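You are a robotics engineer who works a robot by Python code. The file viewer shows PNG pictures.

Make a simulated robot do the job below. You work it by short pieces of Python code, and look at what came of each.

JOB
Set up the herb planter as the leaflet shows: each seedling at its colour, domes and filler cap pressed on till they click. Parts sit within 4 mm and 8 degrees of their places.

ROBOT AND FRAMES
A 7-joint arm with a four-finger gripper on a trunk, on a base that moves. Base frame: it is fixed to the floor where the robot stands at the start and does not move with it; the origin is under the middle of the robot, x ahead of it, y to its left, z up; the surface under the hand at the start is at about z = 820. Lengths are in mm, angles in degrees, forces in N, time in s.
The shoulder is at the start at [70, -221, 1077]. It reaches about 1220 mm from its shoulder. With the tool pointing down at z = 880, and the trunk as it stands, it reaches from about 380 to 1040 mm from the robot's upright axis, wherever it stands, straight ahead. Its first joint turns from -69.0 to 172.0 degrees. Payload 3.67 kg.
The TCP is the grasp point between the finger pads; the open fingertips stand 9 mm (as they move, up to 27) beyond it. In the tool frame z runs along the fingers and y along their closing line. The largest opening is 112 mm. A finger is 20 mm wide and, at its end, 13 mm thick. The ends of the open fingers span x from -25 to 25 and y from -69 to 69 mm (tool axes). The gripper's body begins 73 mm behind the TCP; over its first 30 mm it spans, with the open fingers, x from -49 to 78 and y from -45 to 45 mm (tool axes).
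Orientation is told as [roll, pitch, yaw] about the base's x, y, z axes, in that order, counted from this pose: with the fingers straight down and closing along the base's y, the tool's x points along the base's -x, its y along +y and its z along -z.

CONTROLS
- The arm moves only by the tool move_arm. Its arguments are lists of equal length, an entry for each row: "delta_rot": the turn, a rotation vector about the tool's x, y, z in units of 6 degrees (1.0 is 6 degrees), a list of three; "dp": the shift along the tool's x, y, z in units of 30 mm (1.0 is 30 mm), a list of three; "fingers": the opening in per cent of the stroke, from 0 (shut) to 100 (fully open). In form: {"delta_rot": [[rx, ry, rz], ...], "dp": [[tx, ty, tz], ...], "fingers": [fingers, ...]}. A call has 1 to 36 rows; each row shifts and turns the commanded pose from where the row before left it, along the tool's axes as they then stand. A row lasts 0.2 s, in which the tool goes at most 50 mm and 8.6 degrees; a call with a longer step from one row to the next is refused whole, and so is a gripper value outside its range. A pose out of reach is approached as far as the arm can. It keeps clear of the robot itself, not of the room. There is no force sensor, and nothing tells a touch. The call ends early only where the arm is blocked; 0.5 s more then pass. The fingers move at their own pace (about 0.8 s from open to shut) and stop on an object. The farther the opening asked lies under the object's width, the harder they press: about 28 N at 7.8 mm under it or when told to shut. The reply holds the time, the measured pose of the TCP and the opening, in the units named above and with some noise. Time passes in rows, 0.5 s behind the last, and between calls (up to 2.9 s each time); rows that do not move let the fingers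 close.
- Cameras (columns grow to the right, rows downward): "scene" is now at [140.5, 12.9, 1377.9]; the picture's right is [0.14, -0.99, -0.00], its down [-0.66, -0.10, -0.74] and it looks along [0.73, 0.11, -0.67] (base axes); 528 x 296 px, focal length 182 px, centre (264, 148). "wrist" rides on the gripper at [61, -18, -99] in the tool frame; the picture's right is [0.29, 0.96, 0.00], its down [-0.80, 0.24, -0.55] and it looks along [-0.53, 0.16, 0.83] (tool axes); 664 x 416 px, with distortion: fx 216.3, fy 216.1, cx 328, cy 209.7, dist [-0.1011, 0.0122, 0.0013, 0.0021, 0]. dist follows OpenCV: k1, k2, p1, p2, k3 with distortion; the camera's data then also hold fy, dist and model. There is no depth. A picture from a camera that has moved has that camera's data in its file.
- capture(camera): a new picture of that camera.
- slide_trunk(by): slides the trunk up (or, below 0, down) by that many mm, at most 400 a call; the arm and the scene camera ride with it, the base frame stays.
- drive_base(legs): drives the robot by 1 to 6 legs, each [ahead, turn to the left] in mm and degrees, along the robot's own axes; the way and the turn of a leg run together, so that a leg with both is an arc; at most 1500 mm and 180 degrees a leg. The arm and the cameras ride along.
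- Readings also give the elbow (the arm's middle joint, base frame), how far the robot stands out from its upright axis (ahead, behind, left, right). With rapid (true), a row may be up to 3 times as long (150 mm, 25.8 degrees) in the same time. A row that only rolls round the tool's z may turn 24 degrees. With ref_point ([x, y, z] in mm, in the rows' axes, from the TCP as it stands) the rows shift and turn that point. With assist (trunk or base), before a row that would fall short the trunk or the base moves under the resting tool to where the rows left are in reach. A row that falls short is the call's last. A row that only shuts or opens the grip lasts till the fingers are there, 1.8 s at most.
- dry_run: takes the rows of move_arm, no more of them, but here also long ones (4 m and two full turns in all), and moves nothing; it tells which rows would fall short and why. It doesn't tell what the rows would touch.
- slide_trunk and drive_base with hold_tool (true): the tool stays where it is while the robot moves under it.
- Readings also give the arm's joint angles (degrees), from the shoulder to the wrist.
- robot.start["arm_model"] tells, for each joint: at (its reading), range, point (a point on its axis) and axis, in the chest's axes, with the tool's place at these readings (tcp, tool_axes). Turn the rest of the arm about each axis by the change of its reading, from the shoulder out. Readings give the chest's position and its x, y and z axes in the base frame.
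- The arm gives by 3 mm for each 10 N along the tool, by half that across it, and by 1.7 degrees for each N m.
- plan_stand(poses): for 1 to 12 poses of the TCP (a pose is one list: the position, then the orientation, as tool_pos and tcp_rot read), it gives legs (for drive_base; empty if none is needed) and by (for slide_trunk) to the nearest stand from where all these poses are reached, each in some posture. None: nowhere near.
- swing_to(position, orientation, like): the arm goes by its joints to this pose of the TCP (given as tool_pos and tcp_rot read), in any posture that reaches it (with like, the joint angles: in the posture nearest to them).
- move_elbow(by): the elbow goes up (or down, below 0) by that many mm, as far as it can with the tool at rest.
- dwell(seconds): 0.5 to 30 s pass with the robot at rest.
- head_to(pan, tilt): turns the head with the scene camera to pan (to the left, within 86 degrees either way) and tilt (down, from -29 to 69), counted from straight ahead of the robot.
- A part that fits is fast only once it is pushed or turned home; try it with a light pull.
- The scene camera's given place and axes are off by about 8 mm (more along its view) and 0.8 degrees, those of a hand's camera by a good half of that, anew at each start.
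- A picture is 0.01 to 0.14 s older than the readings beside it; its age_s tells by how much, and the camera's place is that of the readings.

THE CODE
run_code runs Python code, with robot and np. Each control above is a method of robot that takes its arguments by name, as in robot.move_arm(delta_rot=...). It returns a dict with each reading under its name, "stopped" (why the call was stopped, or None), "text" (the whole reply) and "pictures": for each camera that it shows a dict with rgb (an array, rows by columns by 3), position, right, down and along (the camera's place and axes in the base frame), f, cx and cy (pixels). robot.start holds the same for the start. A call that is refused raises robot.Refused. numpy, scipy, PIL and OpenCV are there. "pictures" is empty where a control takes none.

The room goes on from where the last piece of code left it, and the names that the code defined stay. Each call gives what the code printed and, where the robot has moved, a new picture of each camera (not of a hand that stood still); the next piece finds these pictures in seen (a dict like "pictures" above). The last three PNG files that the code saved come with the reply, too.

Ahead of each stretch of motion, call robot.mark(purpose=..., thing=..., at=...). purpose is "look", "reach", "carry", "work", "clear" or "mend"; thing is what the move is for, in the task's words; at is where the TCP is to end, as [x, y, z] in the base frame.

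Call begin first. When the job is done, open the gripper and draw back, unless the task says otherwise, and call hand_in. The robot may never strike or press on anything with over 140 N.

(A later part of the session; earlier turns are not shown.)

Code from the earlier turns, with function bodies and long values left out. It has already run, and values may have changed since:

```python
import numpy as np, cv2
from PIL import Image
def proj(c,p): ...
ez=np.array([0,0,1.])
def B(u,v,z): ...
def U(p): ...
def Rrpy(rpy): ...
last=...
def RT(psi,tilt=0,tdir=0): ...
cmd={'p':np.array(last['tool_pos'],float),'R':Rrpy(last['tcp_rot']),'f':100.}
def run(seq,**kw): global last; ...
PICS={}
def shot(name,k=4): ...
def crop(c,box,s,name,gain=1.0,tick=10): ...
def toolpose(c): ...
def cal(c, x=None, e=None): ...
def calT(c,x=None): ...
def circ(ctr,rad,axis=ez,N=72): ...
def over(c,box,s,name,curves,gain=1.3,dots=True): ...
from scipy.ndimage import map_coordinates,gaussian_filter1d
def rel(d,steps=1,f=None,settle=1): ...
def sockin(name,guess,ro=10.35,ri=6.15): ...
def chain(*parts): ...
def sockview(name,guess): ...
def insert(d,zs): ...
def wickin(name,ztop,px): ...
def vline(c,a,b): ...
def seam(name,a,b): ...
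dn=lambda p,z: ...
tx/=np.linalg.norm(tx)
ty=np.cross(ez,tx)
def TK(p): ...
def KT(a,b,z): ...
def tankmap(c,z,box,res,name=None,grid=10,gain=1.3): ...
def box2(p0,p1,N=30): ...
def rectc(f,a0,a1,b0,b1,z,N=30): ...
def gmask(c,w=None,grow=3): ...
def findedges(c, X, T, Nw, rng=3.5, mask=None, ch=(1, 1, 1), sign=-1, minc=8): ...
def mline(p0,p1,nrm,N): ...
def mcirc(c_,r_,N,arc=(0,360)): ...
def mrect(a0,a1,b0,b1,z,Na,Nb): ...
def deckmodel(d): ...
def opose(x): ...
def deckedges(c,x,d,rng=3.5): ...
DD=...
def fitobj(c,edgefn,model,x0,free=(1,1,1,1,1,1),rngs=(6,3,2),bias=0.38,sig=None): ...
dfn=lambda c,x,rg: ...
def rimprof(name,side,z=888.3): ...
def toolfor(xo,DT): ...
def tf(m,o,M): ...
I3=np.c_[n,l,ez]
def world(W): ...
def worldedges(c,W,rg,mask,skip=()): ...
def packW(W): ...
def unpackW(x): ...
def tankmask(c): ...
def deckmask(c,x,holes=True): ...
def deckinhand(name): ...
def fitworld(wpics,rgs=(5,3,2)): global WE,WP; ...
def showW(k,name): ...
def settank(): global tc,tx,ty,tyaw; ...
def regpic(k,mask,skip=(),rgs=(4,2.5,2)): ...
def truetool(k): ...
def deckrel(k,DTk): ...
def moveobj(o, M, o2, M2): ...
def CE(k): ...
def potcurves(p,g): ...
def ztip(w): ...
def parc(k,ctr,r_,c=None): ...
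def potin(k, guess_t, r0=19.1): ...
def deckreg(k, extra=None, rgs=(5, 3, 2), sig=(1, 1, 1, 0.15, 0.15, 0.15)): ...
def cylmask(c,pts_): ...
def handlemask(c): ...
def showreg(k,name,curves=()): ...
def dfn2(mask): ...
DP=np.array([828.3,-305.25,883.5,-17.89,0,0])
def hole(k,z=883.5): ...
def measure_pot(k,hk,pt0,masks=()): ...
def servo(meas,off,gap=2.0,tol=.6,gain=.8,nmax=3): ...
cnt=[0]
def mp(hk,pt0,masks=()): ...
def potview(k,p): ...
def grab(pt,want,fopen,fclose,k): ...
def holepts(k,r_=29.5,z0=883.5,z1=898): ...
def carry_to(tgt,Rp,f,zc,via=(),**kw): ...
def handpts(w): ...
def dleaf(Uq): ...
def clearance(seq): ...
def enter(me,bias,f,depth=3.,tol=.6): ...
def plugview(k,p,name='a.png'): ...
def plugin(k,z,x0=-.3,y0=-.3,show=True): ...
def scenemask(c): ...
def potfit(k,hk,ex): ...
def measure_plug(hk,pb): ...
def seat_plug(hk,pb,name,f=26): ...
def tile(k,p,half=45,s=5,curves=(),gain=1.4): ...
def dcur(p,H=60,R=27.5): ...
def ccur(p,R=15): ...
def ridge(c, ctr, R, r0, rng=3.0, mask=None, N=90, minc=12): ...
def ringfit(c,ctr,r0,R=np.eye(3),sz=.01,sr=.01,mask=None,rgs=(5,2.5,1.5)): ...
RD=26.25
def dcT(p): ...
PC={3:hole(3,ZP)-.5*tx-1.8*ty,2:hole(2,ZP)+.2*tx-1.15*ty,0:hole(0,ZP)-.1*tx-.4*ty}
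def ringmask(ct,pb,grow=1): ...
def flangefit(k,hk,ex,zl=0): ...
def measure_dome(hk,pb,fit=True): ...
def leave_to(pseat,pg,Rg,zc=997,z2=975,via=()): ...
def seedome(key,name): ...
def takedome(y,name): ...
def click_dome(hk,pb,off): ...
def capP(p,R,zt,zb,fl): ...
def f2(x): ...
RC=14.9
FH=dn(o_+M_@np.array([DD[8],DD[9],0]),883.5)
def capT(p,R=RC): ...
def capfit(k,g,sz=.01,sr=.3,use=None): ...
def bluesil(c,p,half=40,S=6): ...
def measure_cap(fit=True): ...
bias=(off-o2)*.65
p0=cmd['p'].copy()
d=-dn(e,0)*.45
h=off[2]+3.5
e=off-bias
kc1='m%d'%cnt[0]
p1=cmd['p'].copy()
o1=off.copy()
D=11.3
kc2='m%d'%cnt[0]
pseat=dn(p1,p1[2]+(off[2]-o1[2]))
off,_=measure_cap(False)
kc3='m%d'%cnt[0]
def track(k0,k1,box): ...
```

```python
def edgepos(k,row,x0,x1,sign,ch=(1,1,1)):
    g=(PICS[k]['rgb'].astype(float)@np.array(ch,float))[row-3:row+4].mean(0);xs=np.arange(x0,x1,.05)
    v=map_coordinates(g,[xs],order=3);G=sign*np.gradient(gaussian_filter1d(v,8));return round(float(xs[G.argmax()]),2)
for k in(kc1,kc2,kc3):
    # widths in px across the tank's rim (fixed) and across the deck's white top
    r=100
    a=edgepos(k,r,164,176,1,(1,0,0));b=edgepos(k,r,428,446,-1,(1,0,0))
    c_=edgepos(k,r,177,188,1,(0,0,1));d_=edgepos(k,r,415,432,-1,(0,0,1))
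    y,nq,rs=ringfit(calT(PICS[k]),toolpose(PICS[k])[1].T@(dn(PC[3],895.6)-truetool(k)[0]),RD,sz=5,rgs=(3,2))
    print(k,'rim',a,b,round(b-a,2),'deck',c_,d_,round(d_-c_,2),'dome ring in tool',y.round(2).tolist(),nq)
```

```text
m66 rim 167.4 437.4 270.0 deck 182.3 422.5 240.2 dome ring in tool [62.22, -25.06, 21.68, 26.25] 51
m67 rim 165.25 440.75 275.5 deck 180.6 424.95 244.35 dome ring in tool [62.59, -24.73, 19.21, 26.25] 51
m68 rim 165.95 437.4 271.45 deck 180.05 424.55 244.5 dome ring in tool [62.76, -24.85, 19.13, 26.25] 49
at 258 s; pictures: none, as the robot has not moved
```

```python
pts=np.vstack([circ(dn(PC[k],z),28,N=12) for k in range(4) for z in(884,896)]+[circ(dn(FH,890),15,N=12),[KT(138,-28,896)],[KT(a,b,887.6) for a in(-170,170) for b in(-66,66)]])
c0=dict(PICS[kc3]);c0['w']=112.3;m=gmask(c0,112.3);ct=calT(c0)
res=[]
for ps in(-104,-80,-60,-40,-18):
    for u in(720,760,800):
        for v in(-420,-360,-300):
            for z in(1060,1110):
                R_=RT(ps);p=B(u,v,z);Pt=(pts-p)@R_;q=proj(ct,Pt);ca=(Pt-ct['position'])@ct['along']/np.linalg.norm(Pt-ct['position'],axis=1)
                ok=(q[:,0]>3)&(q[:,0]<660)&(q[:,1]>3)&(q[:,1]<412)&(ca>.4);ok[ok]&=~m[q[ok,1].astype(int),q[ok,0].astype(int)]
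                res.append((round(ok.mean(),2),ps,u,v,z,round(dleaf((handpts(112)@R_.T+p)@I3).min())))
for ps in(-104,-80,-60,-40,-18): print(sorted([r for r in res if r[1]==ps],reverse=True)[:4])
```

```text
[(np.float64(0.99), -104, 720, -300, 1110, 36), (np.float64(0.96), -104, 760, -300, 1110, 51), (np.float64(0.93), -104, 800, -300, 1110, 84), (np.float64(0.93), -104, 720, -300, 1060, 28)]
[(np.float64(1.0), -80, 760, -300, 1110, 67), (np.float64(1.0), -80, 720, -300, 1110, 60), (np.float64(1.0), -80, 720, -300, 1060, 56), (np.float64(0.99), -80, 800, -300, 1110, 89)]
[(np.float64(1.0), -60, 760, -300, 1110, 88), (np.float64(1.0), -60, 760, -300, 1060, 68), (np.float64(1.0), -60, 760, -360, 1110, 137), (np.float64(1.0), -60, 760, -360, 1060, 103)]
[(np.float64(1.0), -40, 800, -300, 1110, 129), (np.float64(1.0), -40, 800, -360, 1110, 156), (np.float64(1.0), -40, 800, -360, 1060, 125), (np.float64(1.0), -40, 800, -420, 1110, 193)]
[(np.float64(0.99), -18, 800, -360, 1110, 148), (np.float64(0.99), -18, 800, -420, 1110, 179), (np.float64(0.99), -18, 760, -300, 1110, 94), (np.float64(0.99), -18, 720, -300, 1110, 56)]
at 258 s; pictures: none, as the robot has not moved
```

```python
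R0=cmd['R'].copy();pe=B(760,-360,1060)
a=[(pseat+1*ez,R0,16),(pseat-1.5*ez,R0,16)]
sq=chain(a,[(pseat-1.5*ez,R0,28.8)],[(pseat+6*ez,R0,28.8)],('go',[(dn(pseat,1010),None,40),(pe,RT(-60),100)],dict(blend=20)))
clearance(sq)
mn=1e9
for p,R,f in sq:
    H=handpts(max(28,f*1.123))@R.T+p;m_=H[:,2]<960
    if m_.any(): mn=min(mn,min(np.linalg.norm((H[m_]-PC[k])[:,:2],axis=1).min()-27.8 for k in range(4)))
    print(U(p).round(),round(f),end=' ')
print('dome gap',mn);assert mn>6
robot.mark(purpose="work",thing="set the cap and deck back down",at=pseat.tolist())
run(sq[:2])
robot.mark(purpose="clear",thing="filler cap",at=pe.tolist())
run(sq[2:])
c=shot('fin',6)
crop(c,(150,20,520,240),4,'a.png',1.2,tick=0);
```

```text
leaflet: hand (np.float64(86.0), 13, [0.0, -78.0, -32.0]) arm (168, 1) wall 171 q end [125.  57.  37. 119.  96.  62.  18.] rows 14
[ 812. -446.  915.] 16 [ 812. -446.  913.] 16 [ 812. -446.  913.] 29 [ 812. -446.  920.] 29 [ 812. -446.  939.] 31 [ 812. -446.  975.] 36 [ 809. -441. 1010.] 42 [ 802. -429. 1020.] 51 [ 794. -416. 1028.] 61 [ 785. -402. 1036.] 71 [ 777. -388. 1044.] 80 [ 769. -374. 1052.] 90 [ 763. -365. 1057.] 97 [ 760. -360. 1060.] 100 dome gap 10.42353472703019
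t 258.5 rows 2 U [ 813.3 -442.6  914.6] err [1.4 3.3 1.8] rot [0.44, 0.12, -86.9] w 27.9 q [110.  56.  36. 103.  93.  52. -36.] elb [ 498. -666. 1430.] chest z 1354.9 None
t 261.8 rows 12 U [ 760.  -357.9 1059. ] err [ 0.   2.1 -1. ] rot [0.24, 0.06, -87.3] w 112.1 q [124.  58.  38. 119.  96.  62.  19.] elb [ 466. -670. 1500.] chest z 1359.0 None
at 262 s; pictures: scene, wrist, a.png
```

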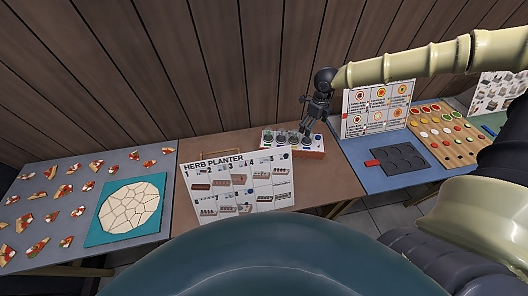

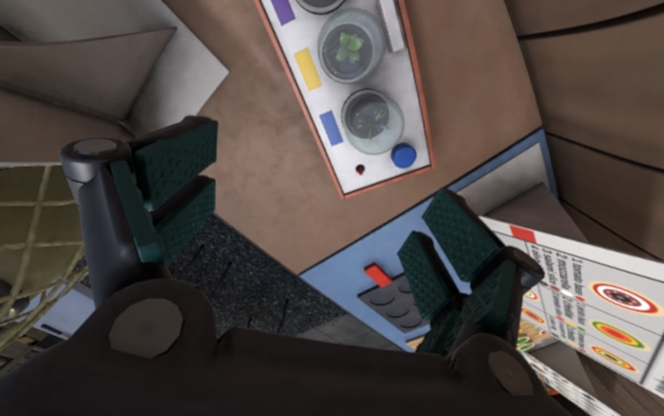

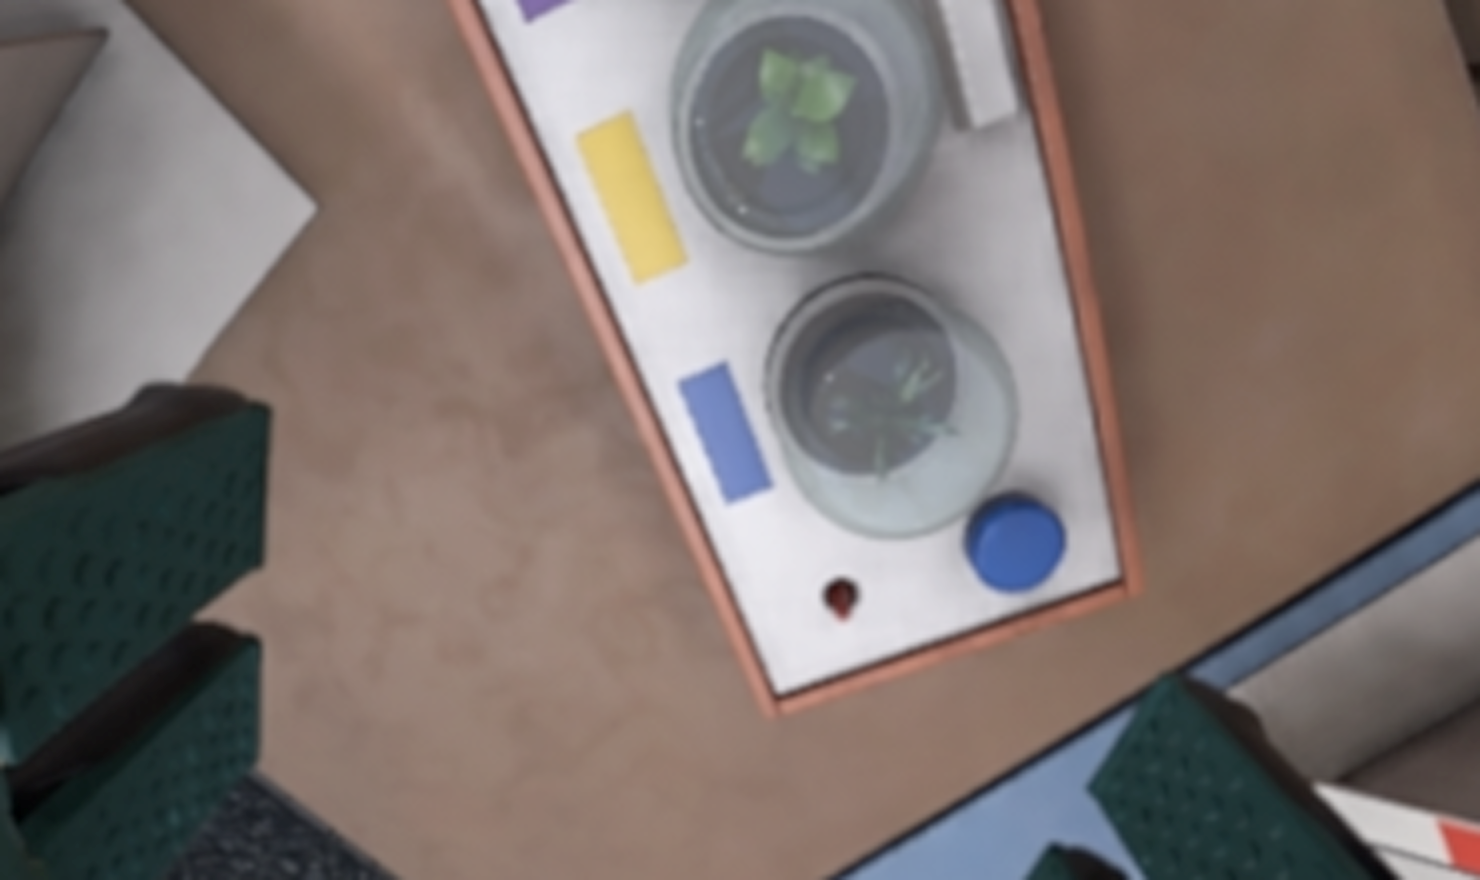

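```python
R0=np.diag([-1.,1,-1]);print(np.round(Rrpy(last['tcp_rot'])-cmd['R'],2).max())
c=shot('fin',6)
deckreg('fin',scenemask(cal(c)),sig=(1.5,1.5,1.5,.15,.15,.15));ce=CE('fin')
for k in(2,3):
    y,nq,rs=ringfit(ce,dn(PC[k],895.6),RD,sz=3,rgs=(2.5,1.5));print('dome ring',k,'off hole',(TK(y[:3])-TK(hole(k,895.6))).round(1),nq)
cur=[np.vstack([circ(dn(PC[k],895.6),26.25,N=30) for k in(1,2,3)]),np.vstack([circ(dn(PC[k],946),27.4,N=30) for k in(1,2,3)]),circ(dn(FH,895.7),RC,N=24)]
o_,M_=opose(DP);X_=deckmodel(DD)[0];X_=(X_@M_.T+o_)[:168]
over(ce,(240,0,450,210),5,'a.png',cur+[X_],1.2)
ss=[robot.capture(camera='scene')['pictures']['scene'] for i in range(10)]
S_=dict(ss[-1]);S_['rgb']=np.mean([s['rgb'].astype(float) for s in ss],0).round().astype(np.uint8)
crop(S_,(245,112,340,170),13,'b.png',1.0,tick=0);
```

```text
0.0
reg fin [0.4, 1.14, 0.43, -0.27, 0.37, 0.04] 55 161 0.16
dome ring 2 off hole [ 1.  -0.5 -1.9] 68
dome ring 3 off hole [-0.2 -1.5 -0.9] 42
at 262 s; pictures: a.png, b.png
```

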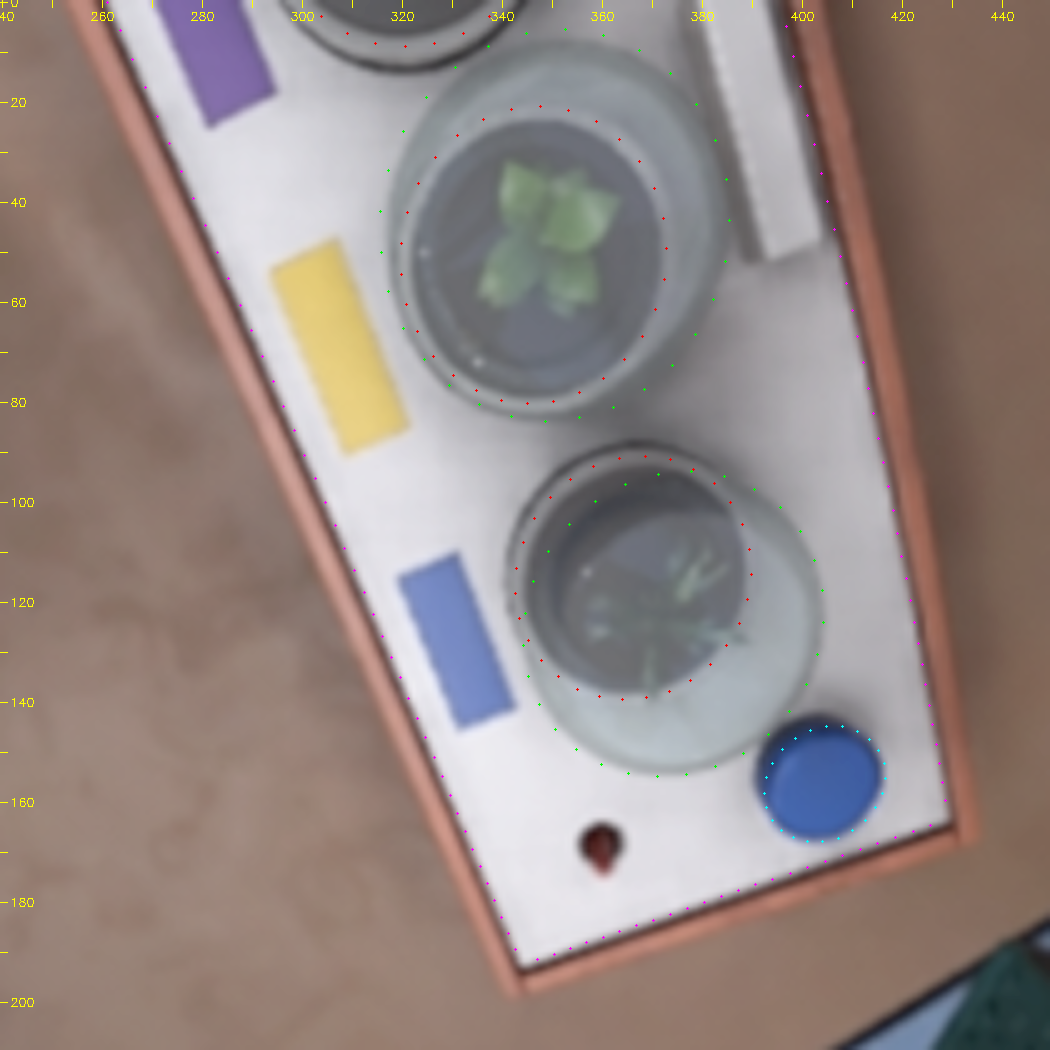

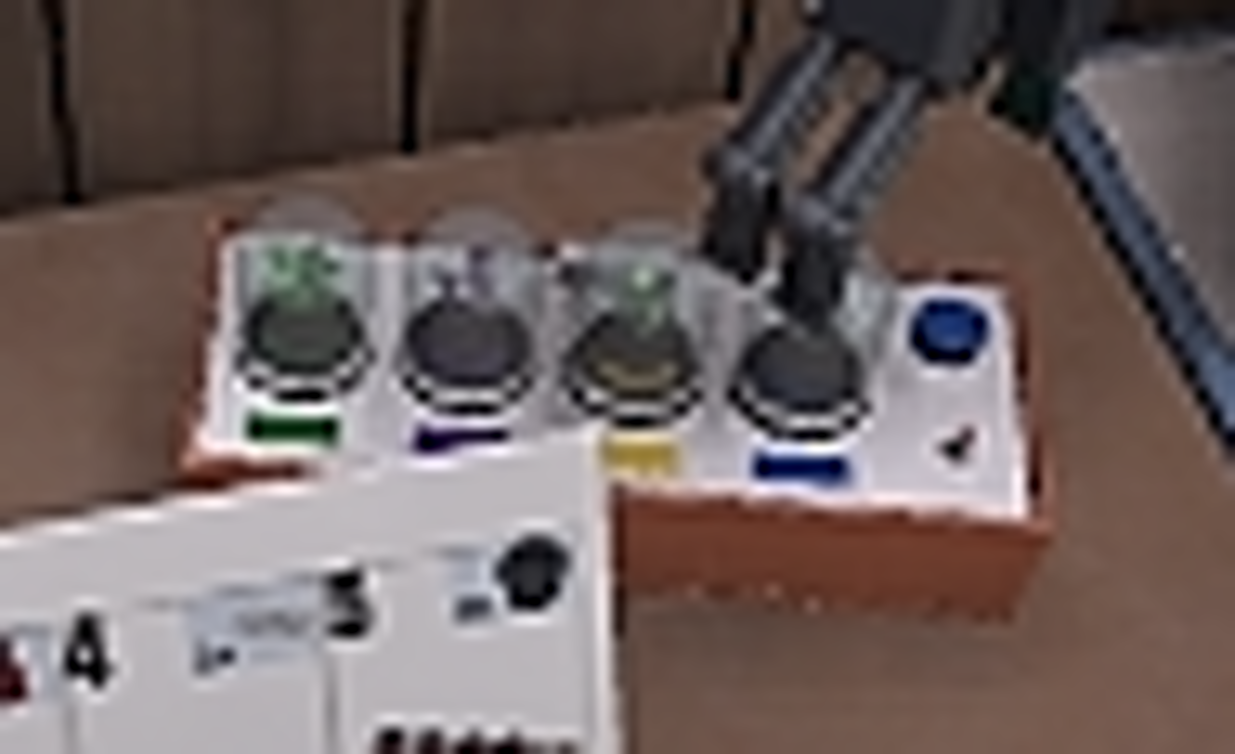

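Request:
hand_in()

```text
Handed in.
```

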